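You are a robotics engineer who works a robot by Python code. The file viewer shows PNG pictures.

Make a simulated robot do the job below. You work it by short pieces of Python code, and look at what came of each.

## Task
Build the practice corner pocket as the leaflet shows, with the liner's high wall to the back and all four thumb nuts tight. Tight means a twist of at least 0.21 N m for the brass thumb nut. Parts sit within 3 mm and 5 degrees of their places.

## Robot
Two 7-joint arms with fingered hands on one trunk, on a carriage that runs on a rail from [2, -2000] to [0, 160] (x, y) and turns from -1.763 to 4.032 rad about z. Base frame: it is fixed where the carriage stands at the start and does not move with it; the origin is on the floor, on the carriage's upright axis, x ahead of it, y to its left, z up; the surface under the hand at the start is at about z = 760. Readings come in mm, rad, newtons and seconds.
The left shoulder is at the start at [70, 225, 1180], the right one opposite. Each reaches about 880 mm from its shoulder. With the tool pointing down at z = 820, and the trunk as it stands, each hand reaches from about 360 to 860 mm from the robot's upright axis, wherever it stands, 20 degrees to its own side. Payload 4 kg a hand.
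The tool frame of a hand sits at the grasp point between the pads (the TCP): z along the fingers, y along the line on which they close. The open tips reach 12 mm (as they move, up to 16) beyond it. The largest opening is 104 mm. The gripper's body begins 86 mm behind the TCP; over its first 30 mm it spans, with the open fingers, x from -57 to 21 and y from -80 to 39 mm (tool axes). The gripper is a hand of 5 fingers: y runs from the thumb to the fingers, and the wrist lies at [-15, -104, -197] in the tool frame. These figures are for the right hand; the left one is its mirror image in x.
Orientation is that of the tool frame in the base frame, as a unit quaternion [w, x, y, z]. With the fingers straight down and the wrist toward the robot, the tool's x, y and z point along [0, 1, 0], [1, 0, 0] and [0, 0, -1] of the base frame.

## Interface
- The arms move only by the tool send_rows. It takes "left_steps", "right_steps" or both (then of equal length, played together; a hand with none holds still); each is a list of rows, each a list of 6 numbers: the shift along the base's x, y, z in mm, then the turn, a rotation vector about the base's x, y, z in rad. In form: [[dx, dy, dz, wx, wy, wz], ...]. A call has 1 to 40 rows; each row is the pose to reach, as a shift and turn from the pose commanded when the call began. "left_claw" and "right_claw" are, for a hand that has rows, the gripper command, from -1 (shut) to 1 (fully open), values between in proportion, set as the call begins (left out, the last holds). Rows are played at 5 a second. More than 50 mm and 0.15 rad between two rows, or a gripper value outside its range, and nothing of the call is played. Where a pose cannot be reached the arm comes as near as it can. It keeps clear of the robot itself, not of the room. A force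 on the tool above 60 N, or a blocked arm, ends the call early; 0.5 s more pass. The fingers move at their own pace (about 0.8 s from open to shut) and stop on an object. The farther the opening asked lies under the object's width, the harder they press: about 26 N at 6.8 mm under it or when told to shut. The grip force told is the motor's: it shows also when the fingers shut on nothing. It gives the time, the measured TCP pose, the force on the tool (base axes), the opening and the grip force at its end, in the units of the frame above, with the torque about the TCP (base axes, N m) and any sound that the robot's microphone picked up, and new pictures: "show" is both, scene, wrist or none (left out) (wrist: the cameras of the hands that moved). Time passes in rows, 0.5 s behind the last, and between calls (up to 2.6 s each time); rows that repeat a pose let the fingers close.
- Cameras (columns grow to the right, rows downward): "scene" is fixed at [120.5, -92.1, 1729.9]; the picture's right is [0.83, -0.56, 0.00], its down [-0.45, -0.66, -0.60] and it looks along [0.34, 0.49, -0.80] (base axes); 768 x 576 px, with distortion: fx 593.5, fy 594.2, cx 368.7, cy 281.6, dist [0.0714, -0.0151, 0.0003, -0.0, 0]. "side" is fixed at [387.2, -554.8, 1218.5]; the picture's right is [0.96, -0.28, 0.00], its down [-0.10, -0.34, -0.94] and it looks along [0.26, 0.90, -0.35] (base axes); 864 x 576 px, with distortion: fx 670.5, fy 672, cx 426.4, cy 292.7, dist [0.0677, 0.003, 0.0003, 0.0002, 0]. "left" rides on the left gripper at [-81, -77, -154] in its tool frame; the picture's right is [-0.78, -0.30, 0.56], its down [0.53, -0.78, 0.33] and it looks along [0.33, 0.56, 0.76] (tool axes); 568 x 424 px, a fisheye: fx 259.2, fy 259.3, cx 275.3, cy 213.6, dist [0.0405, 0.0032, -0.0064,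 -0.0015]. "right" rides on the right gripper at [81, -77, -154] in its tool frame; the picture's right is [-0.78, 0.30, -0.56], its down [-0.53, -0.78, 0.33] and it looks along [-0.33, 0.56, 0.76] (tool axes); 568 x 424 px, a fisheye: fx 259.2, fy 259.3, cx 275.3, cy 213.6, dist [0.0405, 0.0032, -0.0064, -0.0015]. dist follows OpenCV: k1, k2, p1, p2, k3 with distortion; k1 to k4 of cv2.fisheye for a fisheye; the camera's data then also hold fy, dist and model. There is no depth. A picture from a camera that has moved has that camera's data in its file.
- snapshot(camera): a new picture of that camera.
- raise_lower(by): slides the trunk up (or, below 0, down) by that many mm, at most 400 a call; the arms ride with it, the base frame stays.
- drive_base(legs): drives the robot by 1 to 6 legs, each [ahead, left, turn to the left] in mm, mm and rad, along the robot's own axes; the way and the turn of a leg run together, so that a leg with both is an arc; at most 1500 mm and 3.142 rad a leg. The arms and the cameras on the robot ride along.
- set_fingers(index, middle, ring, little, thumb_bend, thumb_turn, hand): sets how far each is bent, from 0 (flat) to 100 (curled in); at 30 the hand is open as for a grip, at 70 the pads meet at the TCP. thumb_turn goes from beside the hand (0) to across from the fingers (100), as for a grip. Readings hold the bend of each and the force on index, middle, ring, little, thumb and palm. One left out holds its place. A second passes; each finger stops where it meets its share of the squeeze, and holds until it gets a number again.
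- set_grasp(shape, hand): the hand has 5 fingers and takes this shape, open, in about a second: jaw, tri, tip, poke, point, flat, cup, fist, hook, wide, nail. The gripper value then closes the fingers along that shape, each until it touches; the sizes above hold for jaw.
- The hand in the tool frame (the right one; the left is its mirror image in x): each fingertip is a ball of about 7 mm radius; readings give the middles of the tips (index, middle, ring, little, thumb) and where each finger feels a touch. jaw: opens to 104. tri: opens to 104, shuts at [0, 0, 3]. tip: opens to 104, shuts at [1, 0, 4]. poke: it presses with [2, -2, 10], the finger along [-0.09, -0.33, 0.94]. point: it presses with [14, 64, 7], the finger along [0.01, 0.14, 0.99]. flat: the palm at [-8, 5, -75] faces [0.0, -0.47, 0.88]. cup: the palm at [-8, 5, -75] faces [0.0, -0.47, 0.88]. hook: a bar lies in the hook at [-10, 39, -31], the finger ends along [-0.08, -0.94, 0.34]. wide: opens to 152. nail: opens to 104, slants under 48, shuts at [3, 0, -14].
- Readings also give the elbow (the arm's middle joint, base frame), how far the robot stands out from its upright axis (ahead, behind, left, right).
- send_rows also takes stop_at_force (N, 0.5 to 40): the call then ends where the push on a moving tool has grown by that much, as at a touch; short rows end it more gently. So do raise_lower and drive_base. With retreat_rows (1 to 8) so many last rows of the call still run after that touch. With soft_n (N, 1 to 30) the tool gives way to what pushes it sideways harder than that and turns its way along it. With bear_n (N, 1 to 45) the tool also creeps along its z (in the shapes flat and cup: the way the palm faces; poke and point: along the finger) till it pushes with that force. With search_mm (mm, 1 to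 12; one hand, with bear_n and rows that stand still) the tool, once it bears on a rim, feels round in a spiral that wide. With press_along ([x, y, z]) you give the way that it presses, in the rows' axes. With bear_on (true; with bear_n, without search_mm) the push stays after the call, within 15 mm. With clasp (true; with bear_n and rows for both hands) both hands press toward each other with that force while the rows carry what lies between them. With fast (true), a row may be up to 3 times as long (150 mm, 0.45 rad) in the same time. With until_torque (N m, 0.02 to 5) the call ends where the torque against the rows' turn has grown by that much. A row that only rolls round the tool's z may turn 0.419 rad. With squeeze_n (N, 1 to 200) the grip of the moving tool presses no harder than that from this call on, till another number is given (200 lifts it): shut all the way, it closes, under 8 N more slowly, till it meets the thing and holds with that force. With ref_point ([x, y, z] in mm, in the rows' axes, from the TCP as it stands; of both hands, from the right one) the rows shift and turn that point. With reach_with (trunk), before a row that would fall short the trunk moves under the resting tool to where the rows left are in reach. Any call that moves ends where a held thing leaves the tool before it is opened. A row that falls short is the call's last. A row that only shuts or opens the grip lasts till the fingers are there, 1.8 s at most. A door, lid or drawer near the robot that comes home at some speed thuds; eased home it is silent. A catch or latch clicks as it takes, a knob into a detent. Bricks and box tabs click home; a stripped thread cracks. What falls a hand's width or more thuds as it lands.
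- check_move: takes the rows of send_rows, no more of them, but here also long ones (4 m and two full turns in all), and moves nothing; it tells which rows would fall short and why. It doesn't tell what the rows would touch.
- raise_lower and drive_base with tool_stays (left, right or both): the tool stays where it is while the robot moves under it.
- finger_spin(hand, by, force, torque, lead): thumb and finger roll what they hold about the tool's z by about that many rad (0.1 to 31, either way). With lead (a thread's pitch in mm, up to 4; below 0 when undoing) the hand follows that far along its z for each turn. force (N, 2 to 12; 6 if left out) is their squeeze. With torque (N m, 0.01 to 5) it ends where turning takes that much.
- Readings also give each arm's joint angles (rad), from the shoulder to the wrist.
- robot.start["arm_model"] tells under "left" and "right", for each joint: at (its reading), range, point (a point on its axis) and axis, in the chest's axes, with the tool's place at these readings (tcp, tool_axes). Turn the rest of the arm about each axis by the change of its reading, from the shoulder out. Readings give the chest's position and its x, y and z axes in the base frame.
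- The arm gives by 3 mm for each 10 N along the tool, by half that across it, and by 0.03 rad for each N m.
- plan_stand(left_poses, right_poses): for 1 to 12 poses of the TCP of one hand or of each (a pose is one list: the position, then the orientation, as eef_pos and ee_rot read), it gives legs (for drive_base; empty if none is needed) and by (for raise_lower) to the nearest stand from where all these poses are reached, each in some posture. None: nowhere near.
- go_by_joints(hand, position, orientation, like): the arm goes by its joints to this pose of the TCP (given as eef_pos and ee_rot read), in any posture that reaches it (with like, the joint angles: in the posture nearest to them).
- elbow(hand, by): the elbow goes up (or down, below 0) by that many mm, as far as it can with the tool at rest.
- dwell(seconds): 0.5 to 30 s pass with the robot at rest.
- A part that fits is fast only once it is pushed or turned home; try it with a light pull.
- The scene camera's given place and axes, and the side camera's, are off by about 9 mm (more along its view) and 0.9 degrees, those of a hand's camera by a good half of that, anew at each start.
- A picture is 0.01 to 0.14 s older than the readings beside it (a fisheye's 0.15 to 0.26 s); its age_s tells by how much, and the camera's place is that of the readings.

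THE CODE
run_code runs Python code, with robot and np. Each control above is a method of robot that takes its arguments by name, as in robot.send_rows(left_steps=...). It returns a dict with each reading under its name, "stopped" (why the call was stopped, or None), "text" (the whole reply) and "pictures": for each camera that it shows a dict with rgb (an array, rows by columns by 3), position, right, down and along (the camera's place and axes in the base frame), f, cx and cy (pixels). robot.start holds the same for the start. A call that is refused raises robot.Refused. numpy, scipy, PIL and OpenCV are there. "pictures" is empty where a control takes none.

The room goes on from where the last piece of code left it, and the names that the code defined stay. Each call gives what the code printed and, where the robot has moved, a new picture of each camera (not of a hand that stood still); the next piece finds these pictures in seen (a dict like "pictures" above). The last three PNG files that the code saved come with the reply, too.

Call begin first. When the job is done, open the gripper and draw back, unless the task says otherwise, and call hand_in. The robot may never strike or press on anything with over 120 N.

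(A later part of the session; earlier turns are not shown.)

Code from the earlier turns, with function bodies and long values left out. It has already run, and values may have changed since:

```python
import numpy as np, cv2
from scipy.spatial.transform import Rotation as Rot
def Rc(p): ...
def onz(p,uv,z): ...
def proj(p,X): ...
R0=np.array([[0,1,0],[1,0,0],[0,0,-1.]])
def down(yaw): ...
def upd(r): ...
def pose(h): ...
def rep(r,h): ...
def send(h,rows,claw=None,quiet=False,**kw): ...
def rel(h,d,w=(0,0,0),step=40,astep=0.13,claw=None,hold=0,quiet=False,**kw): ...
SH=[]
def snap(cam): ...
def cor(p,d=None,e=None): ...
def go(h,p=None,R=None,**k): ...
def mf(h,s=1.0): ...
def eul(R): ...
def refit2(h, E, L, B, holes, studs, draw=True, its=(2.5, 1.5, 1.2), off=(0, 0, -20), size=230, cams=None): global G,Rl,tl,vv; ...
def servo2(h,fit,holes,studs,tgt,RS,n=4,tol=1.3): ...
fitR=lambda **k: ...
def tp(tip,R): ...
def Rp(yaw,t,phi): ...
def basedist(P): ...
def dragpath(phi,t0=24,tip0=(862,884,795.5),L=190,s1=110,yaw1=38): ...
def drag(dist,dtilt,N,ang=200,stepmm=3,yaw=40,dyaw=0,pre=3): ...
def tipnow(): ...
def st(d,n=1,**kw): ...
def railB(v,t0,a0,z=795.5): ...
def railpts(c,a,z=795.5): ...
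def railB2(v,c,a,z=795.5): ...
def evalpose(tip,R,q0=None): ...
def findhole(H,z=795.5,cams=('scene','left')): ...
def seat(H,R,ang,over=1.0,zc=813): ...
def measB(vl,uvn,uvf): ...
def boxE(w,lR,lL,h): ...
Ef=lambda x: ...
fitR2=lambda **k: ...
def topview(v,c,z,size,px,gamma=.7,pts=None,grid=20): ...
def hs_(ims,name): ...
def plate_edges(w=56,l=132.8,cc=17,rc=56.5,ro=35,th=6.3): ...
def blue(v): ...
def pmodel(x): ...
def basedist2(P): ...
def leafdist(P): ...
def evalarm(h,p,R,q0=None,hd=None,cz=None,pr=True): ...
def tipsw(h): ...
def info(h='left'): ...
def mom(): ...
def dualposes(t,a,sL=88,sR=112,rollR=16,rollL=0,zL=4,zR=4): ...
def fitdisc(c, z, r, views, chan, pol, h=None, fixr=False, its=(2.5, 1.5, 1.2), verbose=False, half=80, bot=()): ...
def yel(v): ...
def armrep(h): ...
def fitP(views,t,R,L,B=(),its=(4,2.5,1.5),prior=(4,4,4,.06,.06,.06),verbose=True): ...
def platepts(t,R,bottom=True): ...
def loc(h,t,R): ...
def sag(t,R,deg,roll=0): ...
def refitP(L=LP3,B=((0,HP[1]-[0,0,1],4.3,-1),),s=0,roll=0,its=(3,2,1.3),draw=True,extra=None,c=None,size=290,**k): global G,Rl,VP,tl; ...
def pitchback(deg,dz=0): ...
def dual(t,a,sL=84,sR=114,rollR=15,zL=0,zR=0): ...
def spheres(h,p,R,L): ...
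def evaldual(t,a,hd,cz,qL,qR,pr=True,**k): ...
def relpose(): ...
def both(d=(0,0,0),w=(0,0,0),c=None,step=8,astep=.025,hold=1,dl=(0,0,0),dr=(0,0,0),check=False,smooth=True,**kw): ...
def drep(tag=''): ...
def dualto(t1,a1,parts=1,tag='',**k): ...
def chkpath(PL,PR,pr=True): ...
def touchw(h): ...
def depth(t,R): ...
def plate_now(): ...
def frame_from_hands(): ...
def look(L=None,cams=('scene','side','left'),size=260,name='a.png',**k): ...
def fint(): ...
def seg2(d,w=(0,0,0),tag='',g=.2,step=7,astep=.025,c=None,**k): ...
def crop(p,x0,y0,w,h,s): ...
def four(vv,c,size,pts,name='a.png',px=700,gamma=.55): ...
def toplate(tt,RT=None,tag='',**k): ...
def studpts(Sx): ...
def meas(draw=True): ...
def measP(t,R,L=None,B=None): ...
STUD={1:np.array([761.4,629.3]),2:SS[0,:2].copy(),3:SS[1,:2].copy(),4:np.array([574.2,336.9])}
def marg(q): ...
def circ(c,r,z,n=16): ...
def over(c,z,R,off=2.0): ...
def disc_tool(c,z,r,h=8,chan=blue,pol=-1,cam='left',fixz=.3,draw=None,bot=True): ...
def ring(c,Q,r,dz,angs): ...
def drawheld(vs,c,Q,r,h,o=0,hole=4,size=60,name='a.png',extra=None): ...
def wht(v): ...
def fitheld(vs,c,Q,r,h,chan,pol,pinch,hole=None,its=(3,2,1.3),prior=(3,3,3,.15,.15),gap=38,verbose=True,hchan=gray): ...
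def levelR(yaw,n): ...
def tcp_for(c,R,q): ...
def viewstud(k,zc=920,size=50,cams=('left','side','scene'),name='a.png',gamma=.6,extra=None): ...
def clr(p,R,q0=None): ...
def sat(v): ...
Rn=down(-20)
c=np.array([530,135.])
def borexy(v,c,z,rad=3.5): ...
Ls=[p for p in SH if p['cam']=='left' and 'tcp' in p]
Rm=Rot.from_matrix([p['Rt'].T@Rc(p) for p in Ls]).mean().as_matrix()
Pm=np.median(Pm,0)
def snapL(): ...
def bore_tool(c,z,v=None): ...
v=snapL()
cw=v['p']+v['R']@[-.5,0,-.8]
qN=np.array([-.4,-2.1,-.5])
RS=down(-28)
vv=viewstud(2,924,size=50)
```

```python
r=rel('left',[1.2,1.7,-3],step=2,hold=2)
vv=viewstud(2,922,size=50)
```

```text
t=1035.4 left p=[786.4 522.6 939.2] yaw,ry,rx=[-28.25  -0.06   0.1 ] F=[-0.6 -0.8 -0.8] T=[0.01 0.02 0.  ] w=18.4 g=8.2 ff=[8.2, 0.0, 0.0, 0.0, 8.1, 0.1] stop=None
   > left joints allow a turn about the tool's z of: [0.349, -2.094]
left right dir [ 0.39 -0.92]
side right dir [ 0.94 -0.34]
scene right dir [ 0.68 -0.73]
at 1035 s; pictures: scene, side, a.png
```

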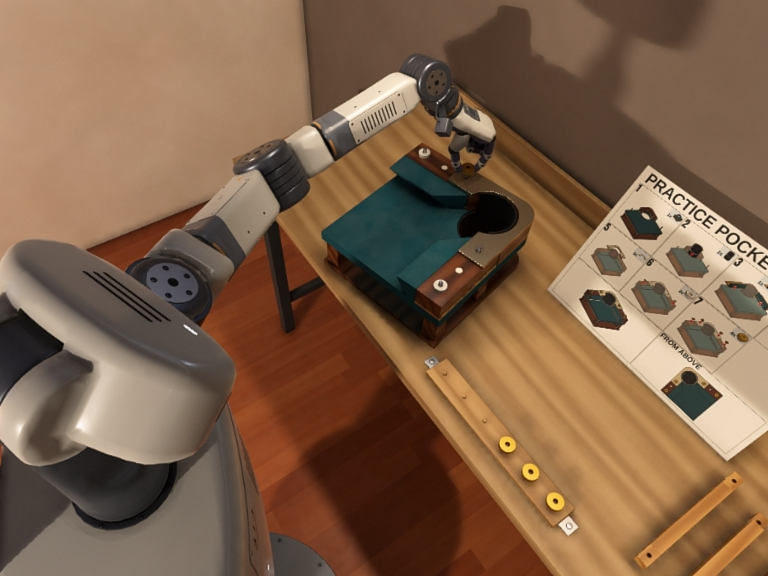

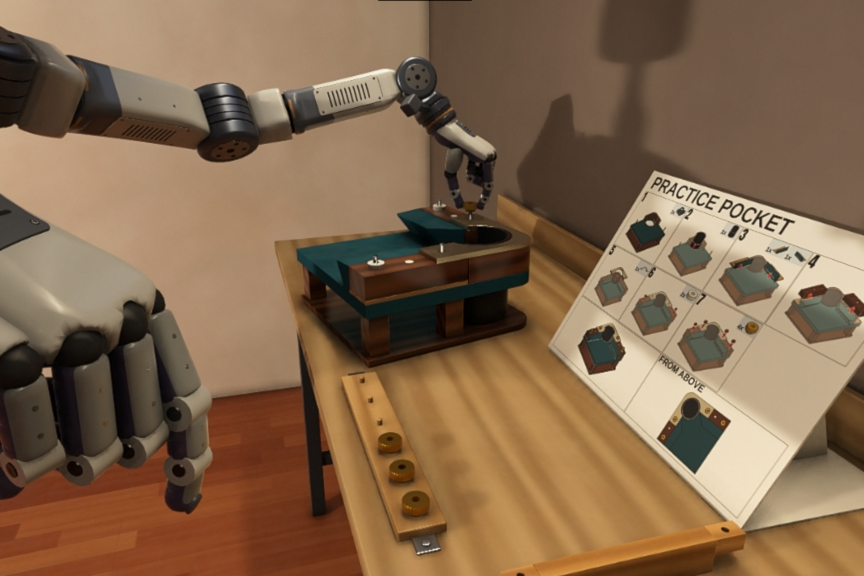

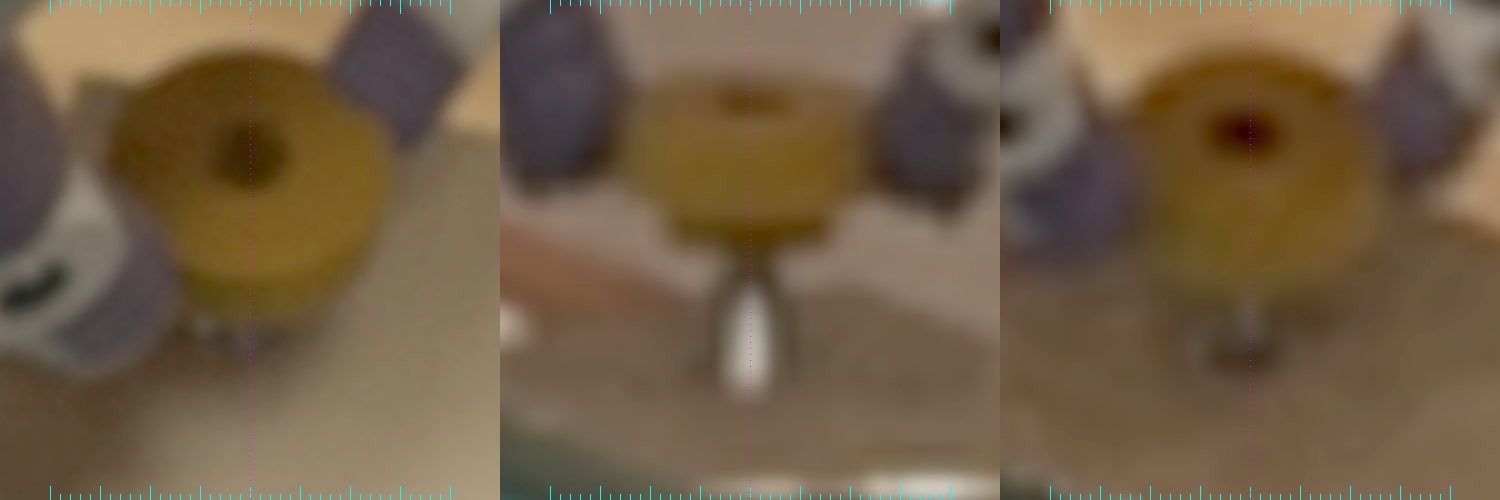

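```python
r=rel('left',[0,0,-13],step=.8,hold=1,stop_at_force=2.2); info('left'); mf('left',.6)
vv=viewstud(2,922,size=50)
```

```text
t=1038.8 left p=[787.6 523.4 929.6] yaw,ry,rx=[-28.25  -0.06   0.1 ] F=[-0.7 -0.4  0. ] T=[-0.01 -0.01  0.  ] w=18.7 g=7.5 ff=[8.5, 0.1, 0.0, 0.0, 8.6, 0.0] stop=stopped in row 14 (left hand): the force on the tool changed by as much as was asked; the commanded pose now lies on the row's line, as far along as the tool got
   > left joints allow a turn about the tool's z of: [0.349, -2.094]
   > stopped in row 14 (left hand): the force on the tool changed by as much as was asked; the commanded pose now lies on the row's line, as far along as the tool got
   tips [-0.3, 15.5, 4.4] [-1.1, -21.1, 3.1] touch [[0.3, 11.1, 4.4], [-1.0, -15.1, 3.2]]
  mean F [-0.47, -1.12, -0.02] T [-0.03, -0.02, 0.06] p [787.5, 523.3, 929.6]
left right dir [ 0.4  -0.92]
side right dir [ 0.94 -0.34]
scene right dir [ 0.68 -0.73]
at 1039 s; pictures: scene, left, side, a.png
```

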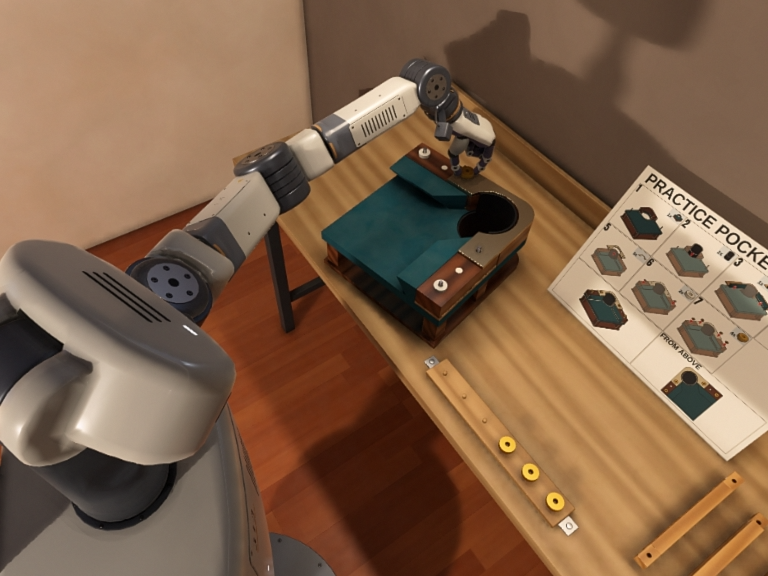

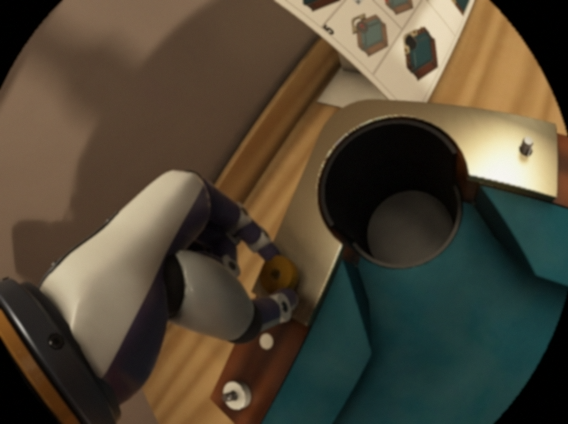

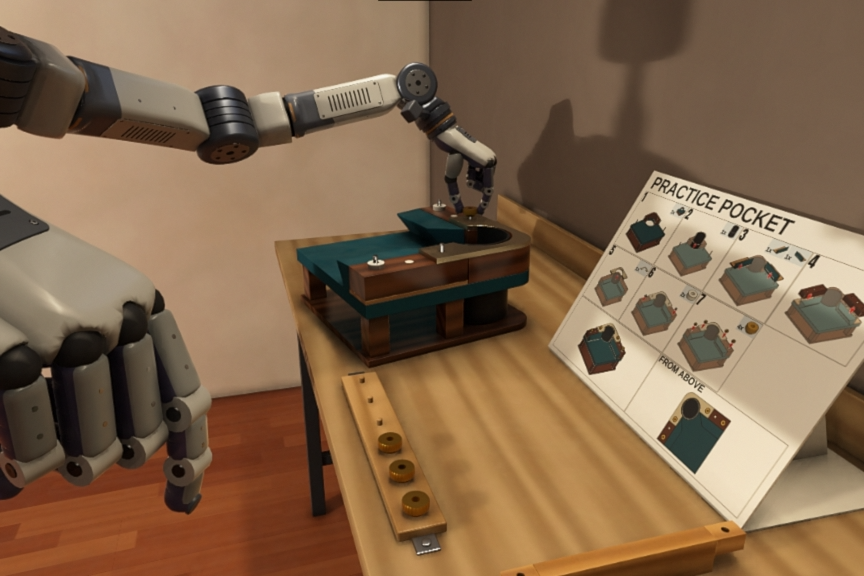

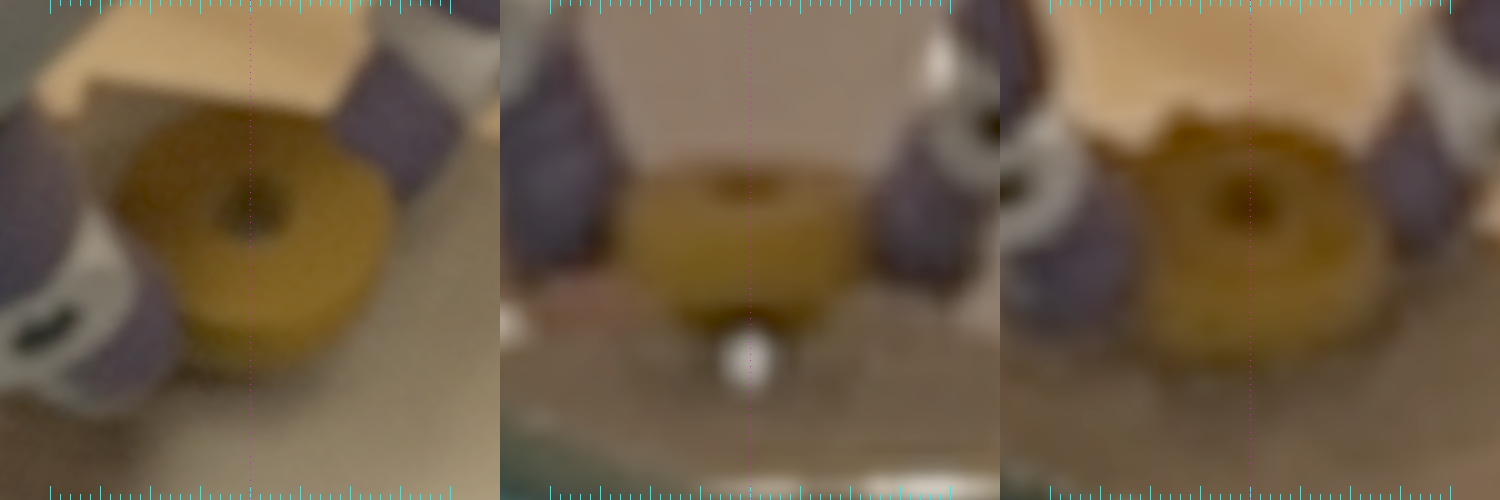

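```python
r=send('left',[[0]*6]*4,bear_n=2.5)
def spin(by,**k):
    r=upd(robot.finger_spin(hand='left',by=float(by),**k)); rep(r,'left'); 
    return r
r=spin(6.3,lead=1.25,torque=.15,force=6); print(r['text'])
vv=viewstud(2,922,size=50)
```

```text
t=1040.4 left p=[787.6 523.4 929.2] yaw,ry,rx=[-28.25  -0.12   0.2 ] F=[-0.8 -0.7  1.8] T=[0.02 0.   0.  ] w=18.6 g=8.1 ff=[8.5, 0.1, 0.1, 0.0, 8.6, 0.0] stop=None
   > left joints allow a turn about the tool's z of: [0.349, -2.094]
t=1064.8 left p=[786.7 522.7 926.2] yaw,ry,rx=[-28.25  -0.06   0.1 ] F=[0.4 0.1 0.2] T=[ 0.   -0.03 -0.02] w=27.7 g=0.0 ff=[0.0, 0.0, 0.0, 0.1, 0.0, 0.0] stop=None
   > fingers rolled: 6.301
   > strokes: 12
time: 1064.8
left_eef_pos: [786.7, 522.7, 926.2]
left_ee_rot: [0.0, 0.858, 0.513, 0.001]
left_force: [0.4, 0.1, 0.2]
left_ft_torque: [0.0, -0.03, -0.02]
left_grip_width: 27.7
left_gripper_force: 0.0
left_shape: tip
left_bend: [59.0, 96.0, 97.0, 98.0, 58.0, 100.0]
left_finger forces: [0.0, 0.0, 0.0, 0.1, 0.0, 0.0]
left_fingertips: [[-0.1, 20.6, 4.6], [7.9, -3.1, -51.7], [24.6, -4.9, -59.0], [37.5, -7.6, -64.9], [0.7, -23.6, 2.8]]
left_joint angles: [1.004, 0.976, -0.555, 0.869, 1.309, -1.182, -0.545]
left_elbow: [382.1, 561.6, 1078.1]
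right_eef_pos: [317.7, -283.4, 1038.2]
right_ee_rot: [-0.003, 0.837, 0.547, 0.0]
right_force: [0.0, -0.8, -1.2]
right_ft_torque: [0.02, -0.01, 0.01]
right_grip_width: 67.8
right_gripper_force: 0.0
right_shape: tip
right_bend: [45.0, 93.0, 95.0, 96.0, 44.0, 100.0]
right_finger forces: [0.1, 0.0, 0.0, 0.0, 0.1, 0.0]
right_fingertips: [[-0.2, 39.5, 3.9], [-8.1, -3.4, -46.5], [-24.4, -7.0, -55.5], [-35.6, -7.8, -62.6], [-0.2, -40.9, 2.9]]
right_joint angles: [1.977, 1.492, -1.744, 2.358, 1.223, -1.354, 1.007]
right_elbow: [-62.9, -413.5, 1186.1]
trunk travel left (down, up): [-667.0, 273.0]
robot x, y, heading: [3.5, 155.1, -0.302]
stands out: [832.0, 228.0, 668.0, 2308.0]
chest position: [0.1, 157.9, 1172.5]
chest axes: [[0.9545, -0.2982, 0.0], [0.2982, 0.9545, 0.0], [0.0, 0.0, 1.0]]
fingers rolled: 6.301
strokes: 12
left right dir [ 0.38 -0.93]
side right dir [ 0.94 -0.34]
scene right dir [ 0.68 -0.73]
at 1065 s; pictures: scene, left, side, a.png
```

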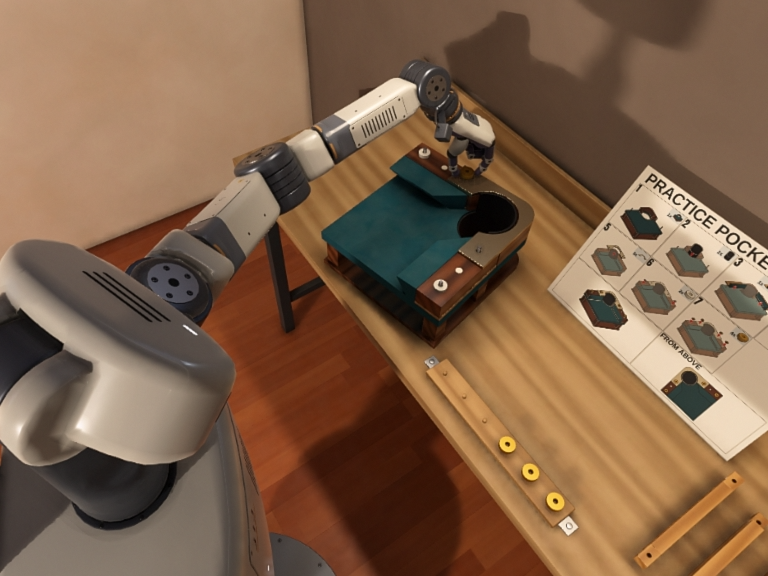

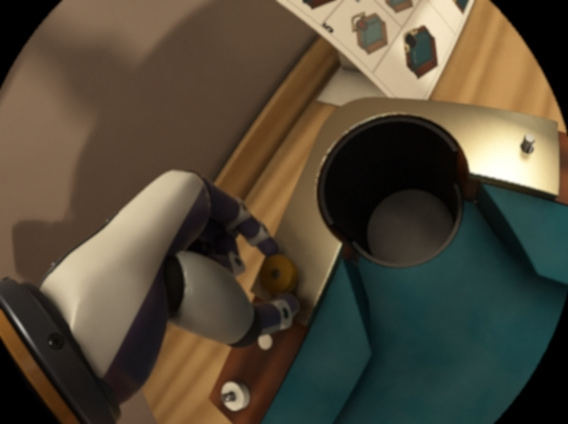

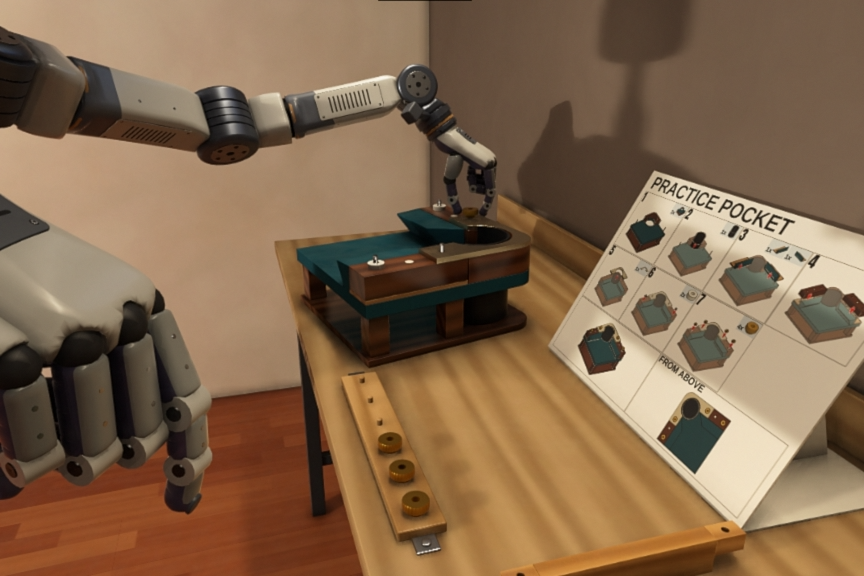

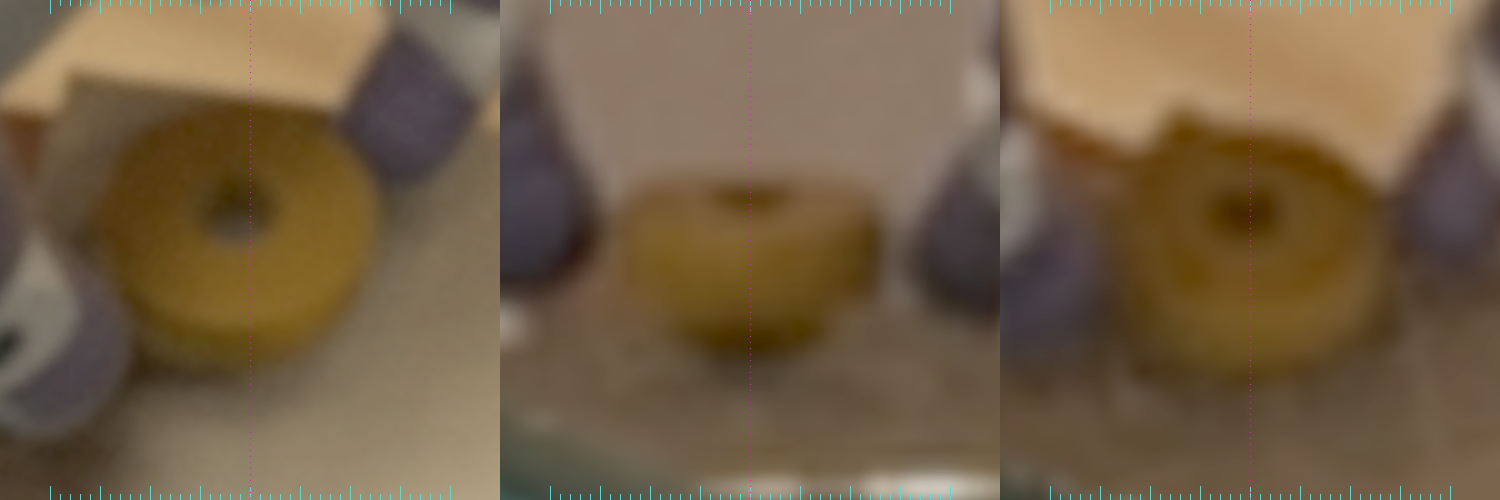

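```python
def nutz(k,vv,z0):
    o=[]
    for v in vv:
        if v['cam'] in('side','scene'):
            b=borexy(v,STUD[k],z0); zs=np.arange(z0-6,z0+6,.05); uv=proj(v,np.c_[np.tile(STUD[k],(len(zs),1)),zs]); d=np.linalg.norm(uv-b,axis=1); o.append('%s z=%.1f (%.2f px)'%(v['cam'],zs[d.argmin()],d.min()))
    print('  nut top',o)
nutz(2,vv,927)
r=spin(12.6,lead=1.25,torque=.15,force=6)
vv=viewstud(2,922,size=50); nutz(2,vv,925)
```

```text
nut top ['side z=927.4 (0.01 px)', 'scene z=927.0 (0.17 px)']
t=1108.8 left p=[787.6 523.5 922.9] yaw,ry,rx=[-28.25  -0.06   0.1 ] F=[ 0.1  0.3 -1.5] T=[ 0.04 -0.02 -0.01] w=28.1 g=0.1 ff=[0.0, 0.0, 0.1, 0.0, 0.0, 0.0] stop=None
   > fingers rolled: 12.584
   > strokes: 21
left right dir [ 0.39 -0.92]
side right dir [ 0.94 -0.34]
scene right dir [ 0.68 -0.73]
  nut top ['side z=924.0 (0.04 px)', 'scene z=923.5 (0.19 px)']
at 1109 s; pictures: scene, side, a.png
```

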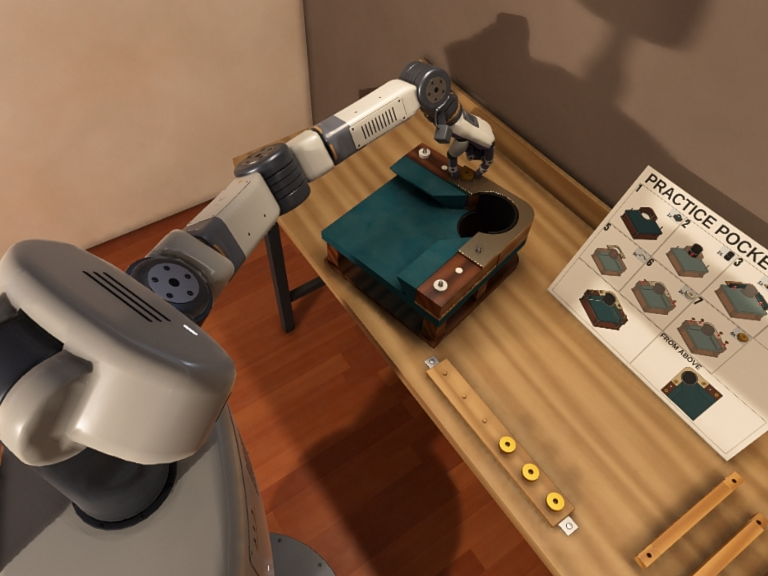

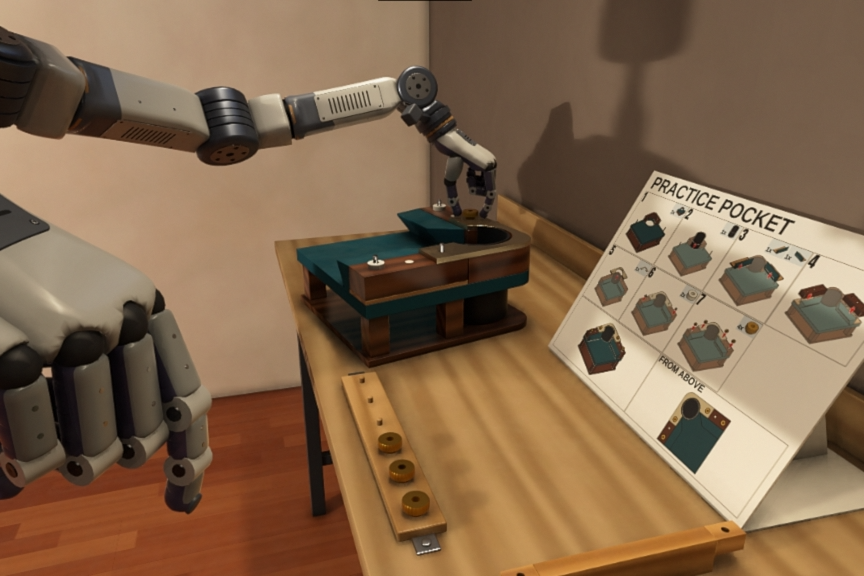

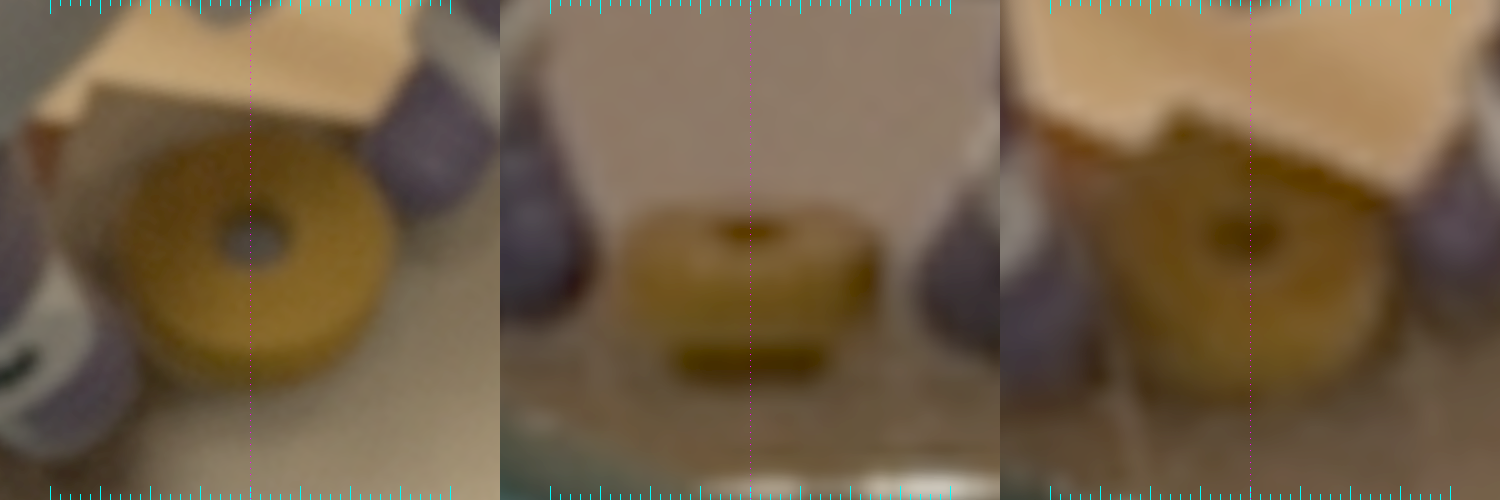

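```python
r=spin(5,lead=1.25,torque=.15,force=6)
vv=viewstud(2,922,size=50); nutz(2,vv,923.5)
```

```text
t=1133.2 left p=[787.8 523.6 922.6] yaw,ry,rx=[-28.25  -0.06   0.1 ] F=[ 0.2 -0.6  0.3] T=[-0.01 -0.01 -0.02] w=28.1 g=0.0 ff=[0.0, 0.0, 0.1, 0.0, 0.0, 0.0] stop=None
   > fingers rolled: 4.974
   > strokes: 11
left right dir [ 0.39 -0.92]
side right dir [ 0.94 -0.34]
scene right dir [ 0.68 -0.73]
  nut top ['side z=923.7 (0.13 px)', 'scene z=923.5 (0.03 px)']
at 1133 s; pictures: scene, side, a.png
```

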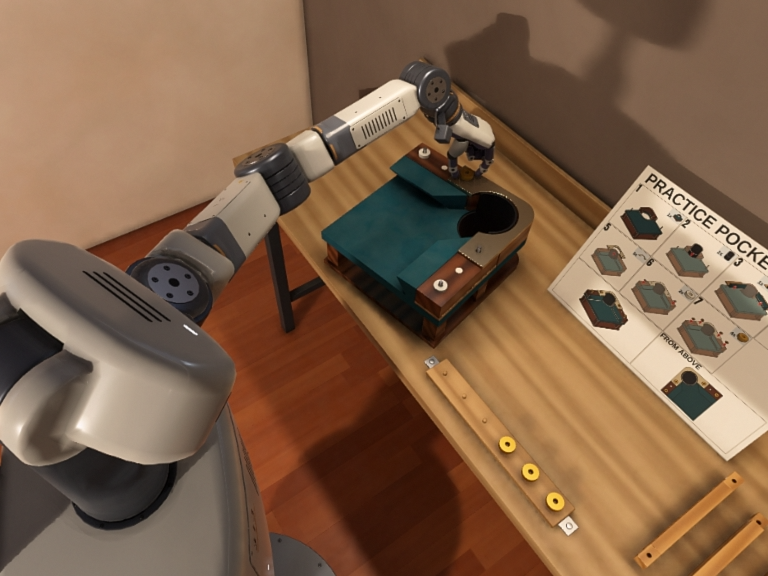

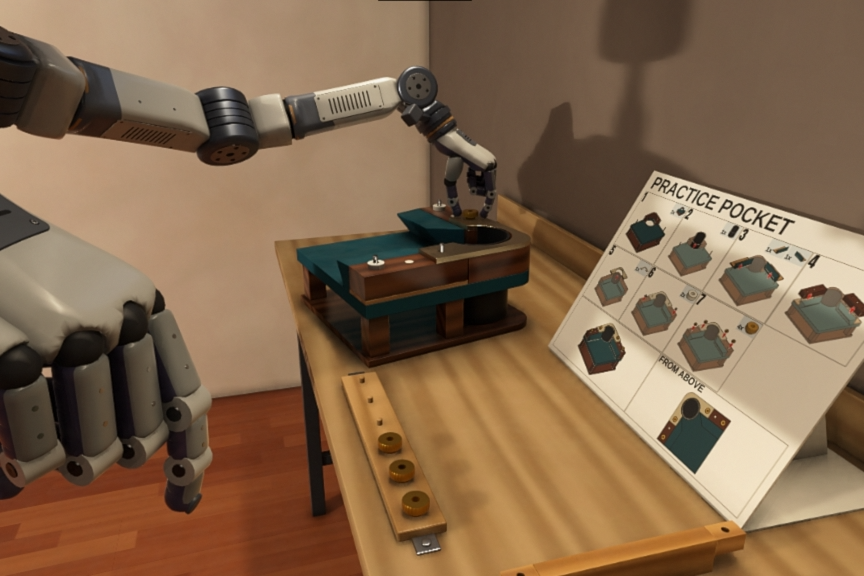

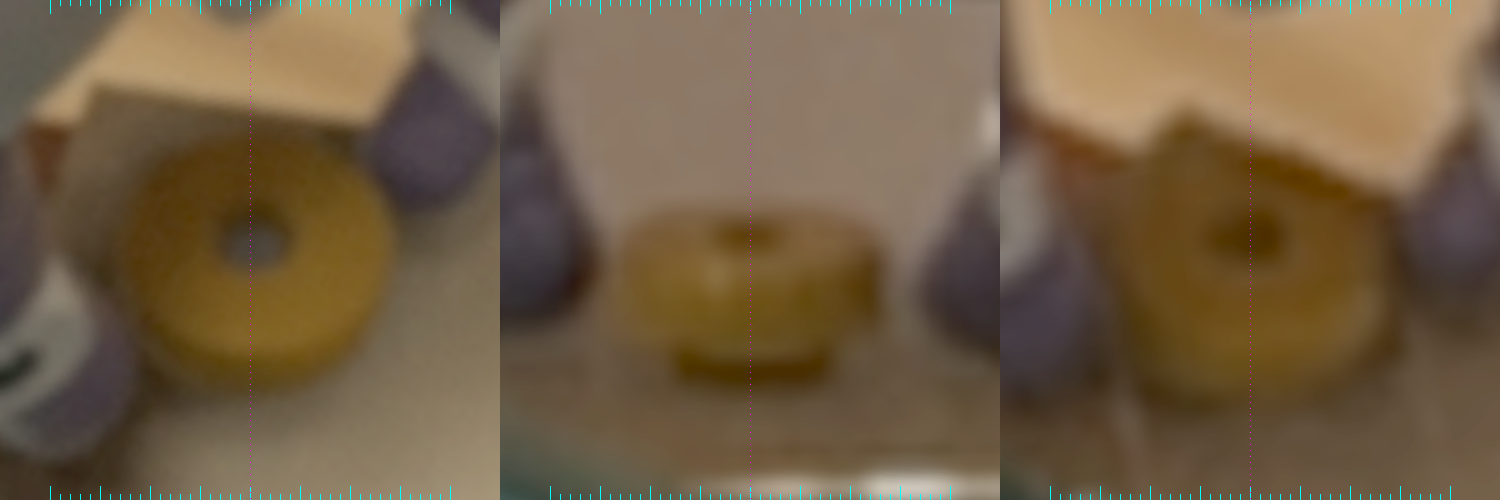

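```python
def yawabout(k,dang,astep=.1,dz=0,hold=0,**kw):
    p,R=pose('left'); off=R@np.array([-.3,-1.8,0]); off[2]=0
    n=max(1,int(np.ceil(abs(dang)/astep))); rows=[]
    for i in range(1,n+1):
        a=dang*i/n; d=off-Rot.from_rotvec([0,0,a]).apply(off); rows.append([d[0],d[1],dz*i/n,0,0,a])
    return send('left',rows+[rows[-1]]*hold,**kw)
def tq(n=4):
    T=[];F=[]
    for i in range(n):
        r=upd(robot.dwell(seconds=.5)); T.append(r['left_ft_torque']); F.append(r['left_mean force'])
    T=np.mean(T,0);F=np.mean(F,0); print('   torque',T.round(3),'F',F.round(1),'yaw %.1f'%eul(pose('left')[1]@R0.T)[0],'g',r['left_gripper_force'],'w',r['left_grip_width'],'tips',r['left_fingertips'][0],r['left_fingertips'][4]); return T,F
r=send('left',[[0,0,.8,0,0,0]]*2,claw=-.25,squeeze_n=200)
r=yawabout(2,np.radians(40),hold=2)
vv=viewstud(2,922,size=60); P_,q,v=bore_tool(STUD[2],923.6)
T0,F0=tq(3)
```

```text
t=1138.5 left p=[787.9 522.6 924.9] yaw,ry,rx=[-28.25  -0.06   0.1 ] F=[ 0.3 -0.3  0.6] T=[ 0.    0.   -0.01] w=34.4 g=0.1 ff=[0.1, 0.0, 0.1, 0.0, 0.1, 0.1] stop=None
   > left joints allow a turn about the tool's z of: [0.349, -2.094]
t=1140.4 left p=[787.3 523.9 924.9] yaw,ry,rx=[11.86 -0.38 -0.28] F=[-0.2  0.6  0.1] T=[-0.01  0.01 -0.02] w=34.4 g=0.1 ff=[0.0, 0.1, 0.1, 0.0, 0.0, 0.1] stop=None
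   > left joints allow a turn about the tool's z of: [1.047, -1.396]
left right dir [ 0.89 -0.45]
side right dir [ 0.94 -0.34]
scene right dir [ 0.68 -0.73]
  bore [785.5 522.3 923.6] in tool [-0.1 -2.7  1. ] tcp [788.1 523.  924.6]
   torque [0.   0.02 0.01] F [-0.2 -0.   0. ] yaw 11.8 g 0.0 w 34.4 tips [0.5, 26.6, 4.5] [0.0, -27.1, 3.7]
at 1142 s; pictures: scene, left, side, a.png
```

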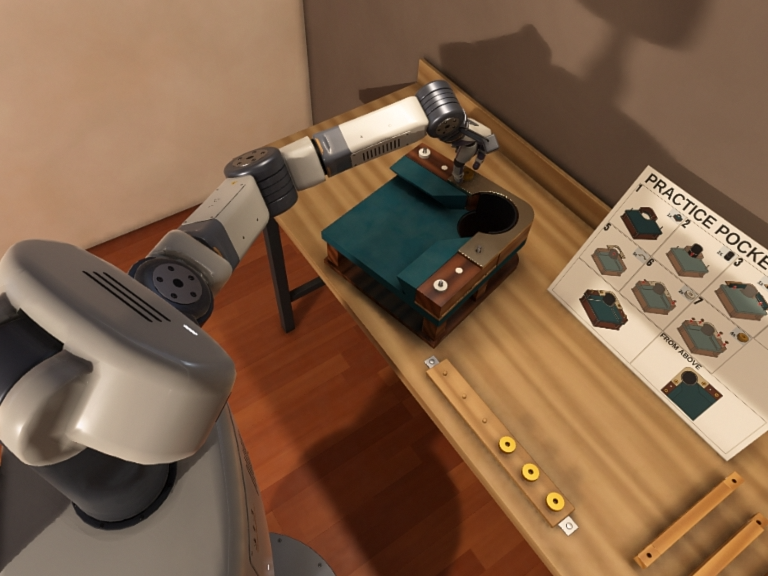

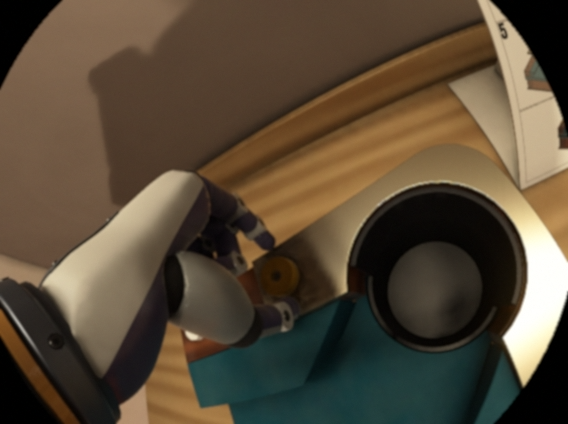

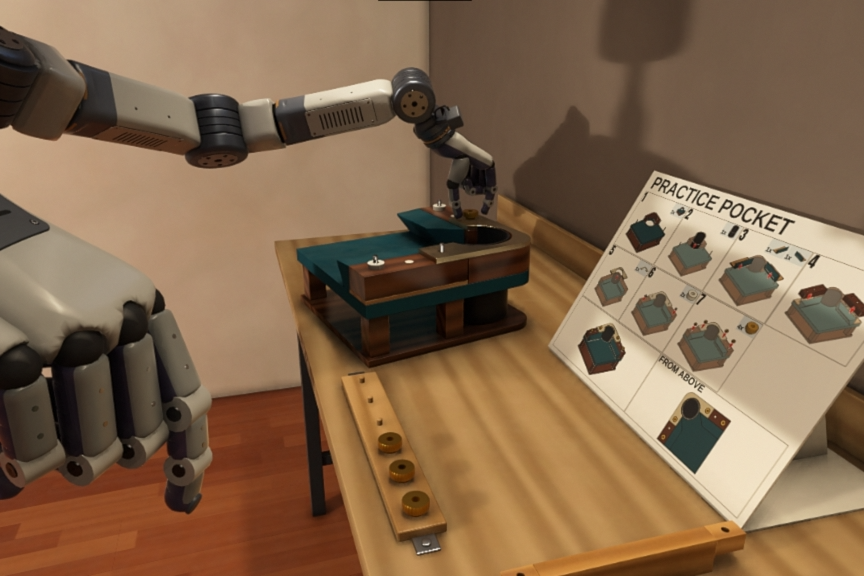

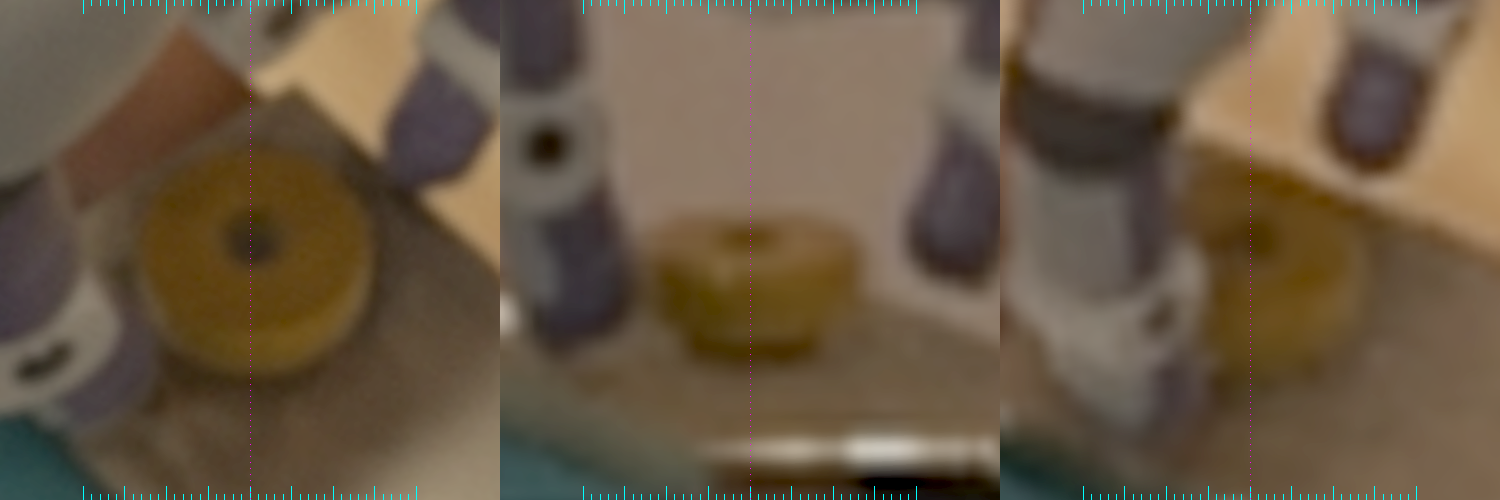

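```python
r=send('left',[[-.7,-.15,-1.3,0,0,0]]*2,quiet=True)
r=send('left',[[0]*6]*5,claw=-1,squeeze_n=200); T,F=tq(2); info('left')
for i in range(8):
    r=yawabout(2,-.05,hold=1,quiet=True); T,F=tq(2)
    if r['stopped'] or T[2]>.27: break
```

```text
t=1144.5 left p=[786.9 523.1 923.9] yaw,ry,rx=[11.77 -0.22 -0.27] F=[-2.  -0.2 -0.9] T=[-0.01  0.03 -0.03] w=20.0 g=26.1 ff=[21.5, 0.0, 0.0, 0.1, 23.6, 0.0] stop=None
   > left joints allow a turn about the tool's z of: [1.047, -1.396]
   torque [-0.04  0.06 -0.07] F [-2.3 -0.2 -0.1] yaw 11.8 g 26.6 w 20.1 tips [-1.6, 14.3, 2.8] [1.2, -19.5, 3.3]
   tips [-1.6, 14.3, 2.8] [1.2, -19.5, 3.3] touch [[0.0, 11.3, 2.6], [0.2, -15.6, 2.6]]
   torque [-0.01  0.01 -0.04] F [-1.2  0.6 -0.3] yaw 9.2 g 26.3 w 19.8 tips [-1.6, 14.3, 2.8] [0.1, -19.9, 4.1]
   torque [ 0.01  0.04 -0.01] F [-2.3  1.5 -0.2] yaw 6.2 g 25.6 w 19.8 tips [-1.6, 14.3, 2.8] [-1.1, -19.5, 2.8]
   torque [0.01 0.01 0.  ] F [-2.7  1.5 -0.1] yaw 3.3 g 26.0 w 19.7 tips [-1.6, 14.3, 2.8] [-2.2, -20.4, 2.9]
   torque [0.03 0.   0.1 ] F [-1.6  1.8 -0.1] yaw 0.6 g 26.0 w 19.7 tips [-1.6, 14.3, 2.8] [-0.7, -18.6, 2.5]
   torque [ 0.01 -0.03  0.16] F [-0.8  0.2  0. ] yaw -2.1 g 26.4 w 20.0 tips [-1.6, 14.3, 2.8] [0.1, -19.1, 3.2]
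   torque [ 0.01 -0.01  0.18] F [-1.9  0.3  0.1] yaw -5.1 g 25.6 w 19.8 tips [-0.9, 15.1, 2.7] [0.1, -19.1, 3.2]
   torque [ 0.02 -0.03  0.18] F [-0.7 -0.5  0. ] yaw -7.9 g 26.0 w 19.5 tips [-0.9, 15.1, 2.7] [0.6, -18.5, 2.5]
   torque [0.01 0.01 0.2 ] F [-0.8 -0.3 -0. ] yaw -10.7 g 25.7 w 19.4 tips [-0.9, 15.1, 2.7] [0.6, -18.5, 2.5]
at 1158 s; pictures: scene, left, side
```

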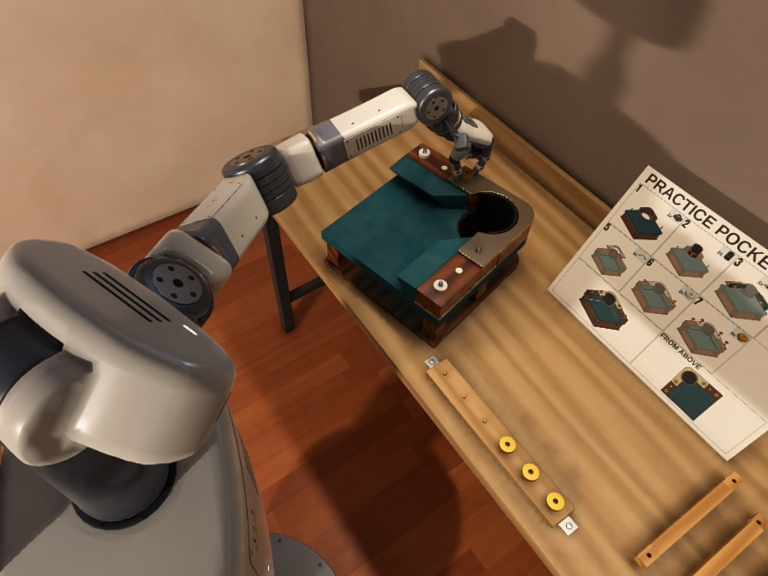

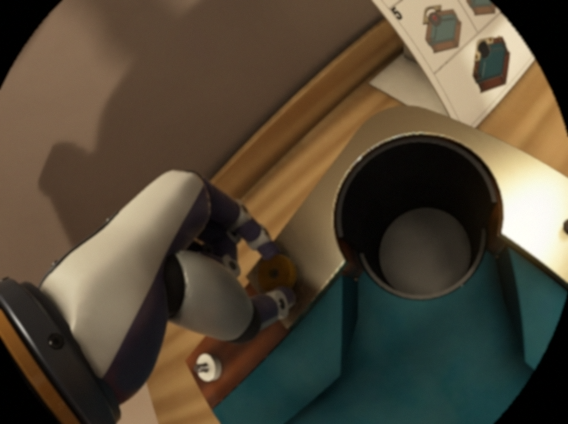

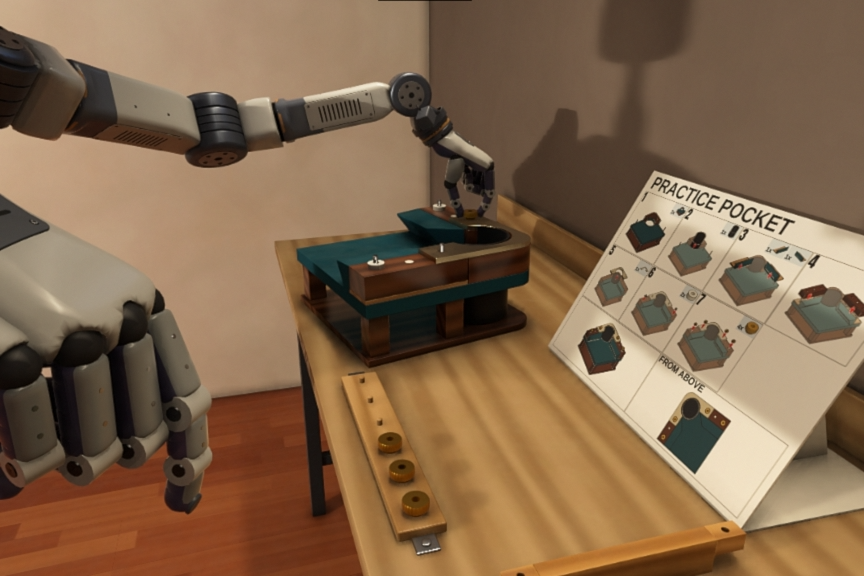

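```python
def tq(n=4,pr=True):
    T=[];F=[]
    for i in range(n):
        r=upd(robot.dwell(seconds=.5)); T.append(r['left_ft_torque']); F.append(r['left_mean force'])
    Tz=np.array(T)[:,2]; T=np.mean(T,0);F=np.mean(F,0)
    if pr: print('   Tz %.3f'%T[2],Tz.tolist(),'F',F.round(1),'yaw %.1f'%eul(pose('left')[1]@R0.T)[0],'g',r['left_gripper_force'],'w',r['left_grip_width'],'ff',r['left_finger forces'][0],r['left_finger forces'][4],'touch',r['left_touch'][0],r['left_touch'][4],[l for l in r['text'].split('\n') if 'sound' in l or 'heard' in l])
    return T,F
for i in range(8):
    r=yawabout(2,-.06,hold=1,quiet=True); 
    ex=[l for l in r['text'].split('\n') if l.strip() and not l.startswith(('time','left','right','trunk travel','robot x','stands out','chest'))]
    if ex: print(ex)
    T,F=tq(4)
    if r['stopped'] or T[2]>.29: break
```

```text
Tz 0.193 [0.18, 0.18, 0.19, 0.22] F [-0.6 -0.2  0.1] yaw -14.1 g 26.0 w 19.4 ff 23.7 24.3 touch [-0.3, 10.5, 3.0] [0.2, -13.4, 2.4] []
   Tz 0.217 [0.21, 0.23, 0.22, 0.21] F [-0.7  0.5  0.1] yaw -17.4 g 26.3 w 19.4 ff 23.7 24.4 touch [-1.7, 11.4, 2.7] [-0.3, -13.3, 2.9] []
   Tz 0.218 [0.23, 0.21, 0.23, 0.2] F [-2.3  1.6 -0.1] yaw -21.1 g 26.1 w 19.4 ff 22.5 25.4 touch [0.2, 11.1, 2.6] [-1.0, -15.1, 3.3] []
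   Tz 0.220 [0.21, 0.25, 0.22, 0.2] F [-0.9  1.   0. ] yaw -24.4 g 26.2 w 19.4 ff 23.8 24.5 touch [-0.7, 11.1, 2.4] [-1.4, -14.7, 2.3] []
   Tz 0.242 [0.23, 0.24, 0.24, 0.26] F [-0.8 -0.1  0.1] yaw -27.9 g 26.2 w 19.4 ff 23.8 24.2 touch [-0.7, 11.0, 3.4] [0.0, -14.7, 3.4] []
   Tz 0.245 [0.25, 0.23, 0.27, 0.23] F [-2.5  0.7  0.2] yaw -31.3 g 25.9 w 19.5 ff 22.6 24.9 touch [-0.2, 11.5, 2.9] [0.2, -15.3, 2.2] []
   Tz 0.273 [0.26, 0.27, 0.27, 0.29] F [-1.1 -0.5  0. ] yaw -34.7 g 26.0 w 19.6 ff 24.3 24.8 touch [-0.7, 10.6, 2.4] [0.5, -15.0, 3.0] []
   Tz 0.268 [0.29, 0.27, 0.27, 0.24] F [-2.6  0.2  0. ] yaw -38.2 g 26.2 w 19.6 ff 23.7 26.1 touch [-1.5, 11.4, 2.8] [0.0, -15.2, 3.4] []
at 1179 s; pictures: scene, left, side
```

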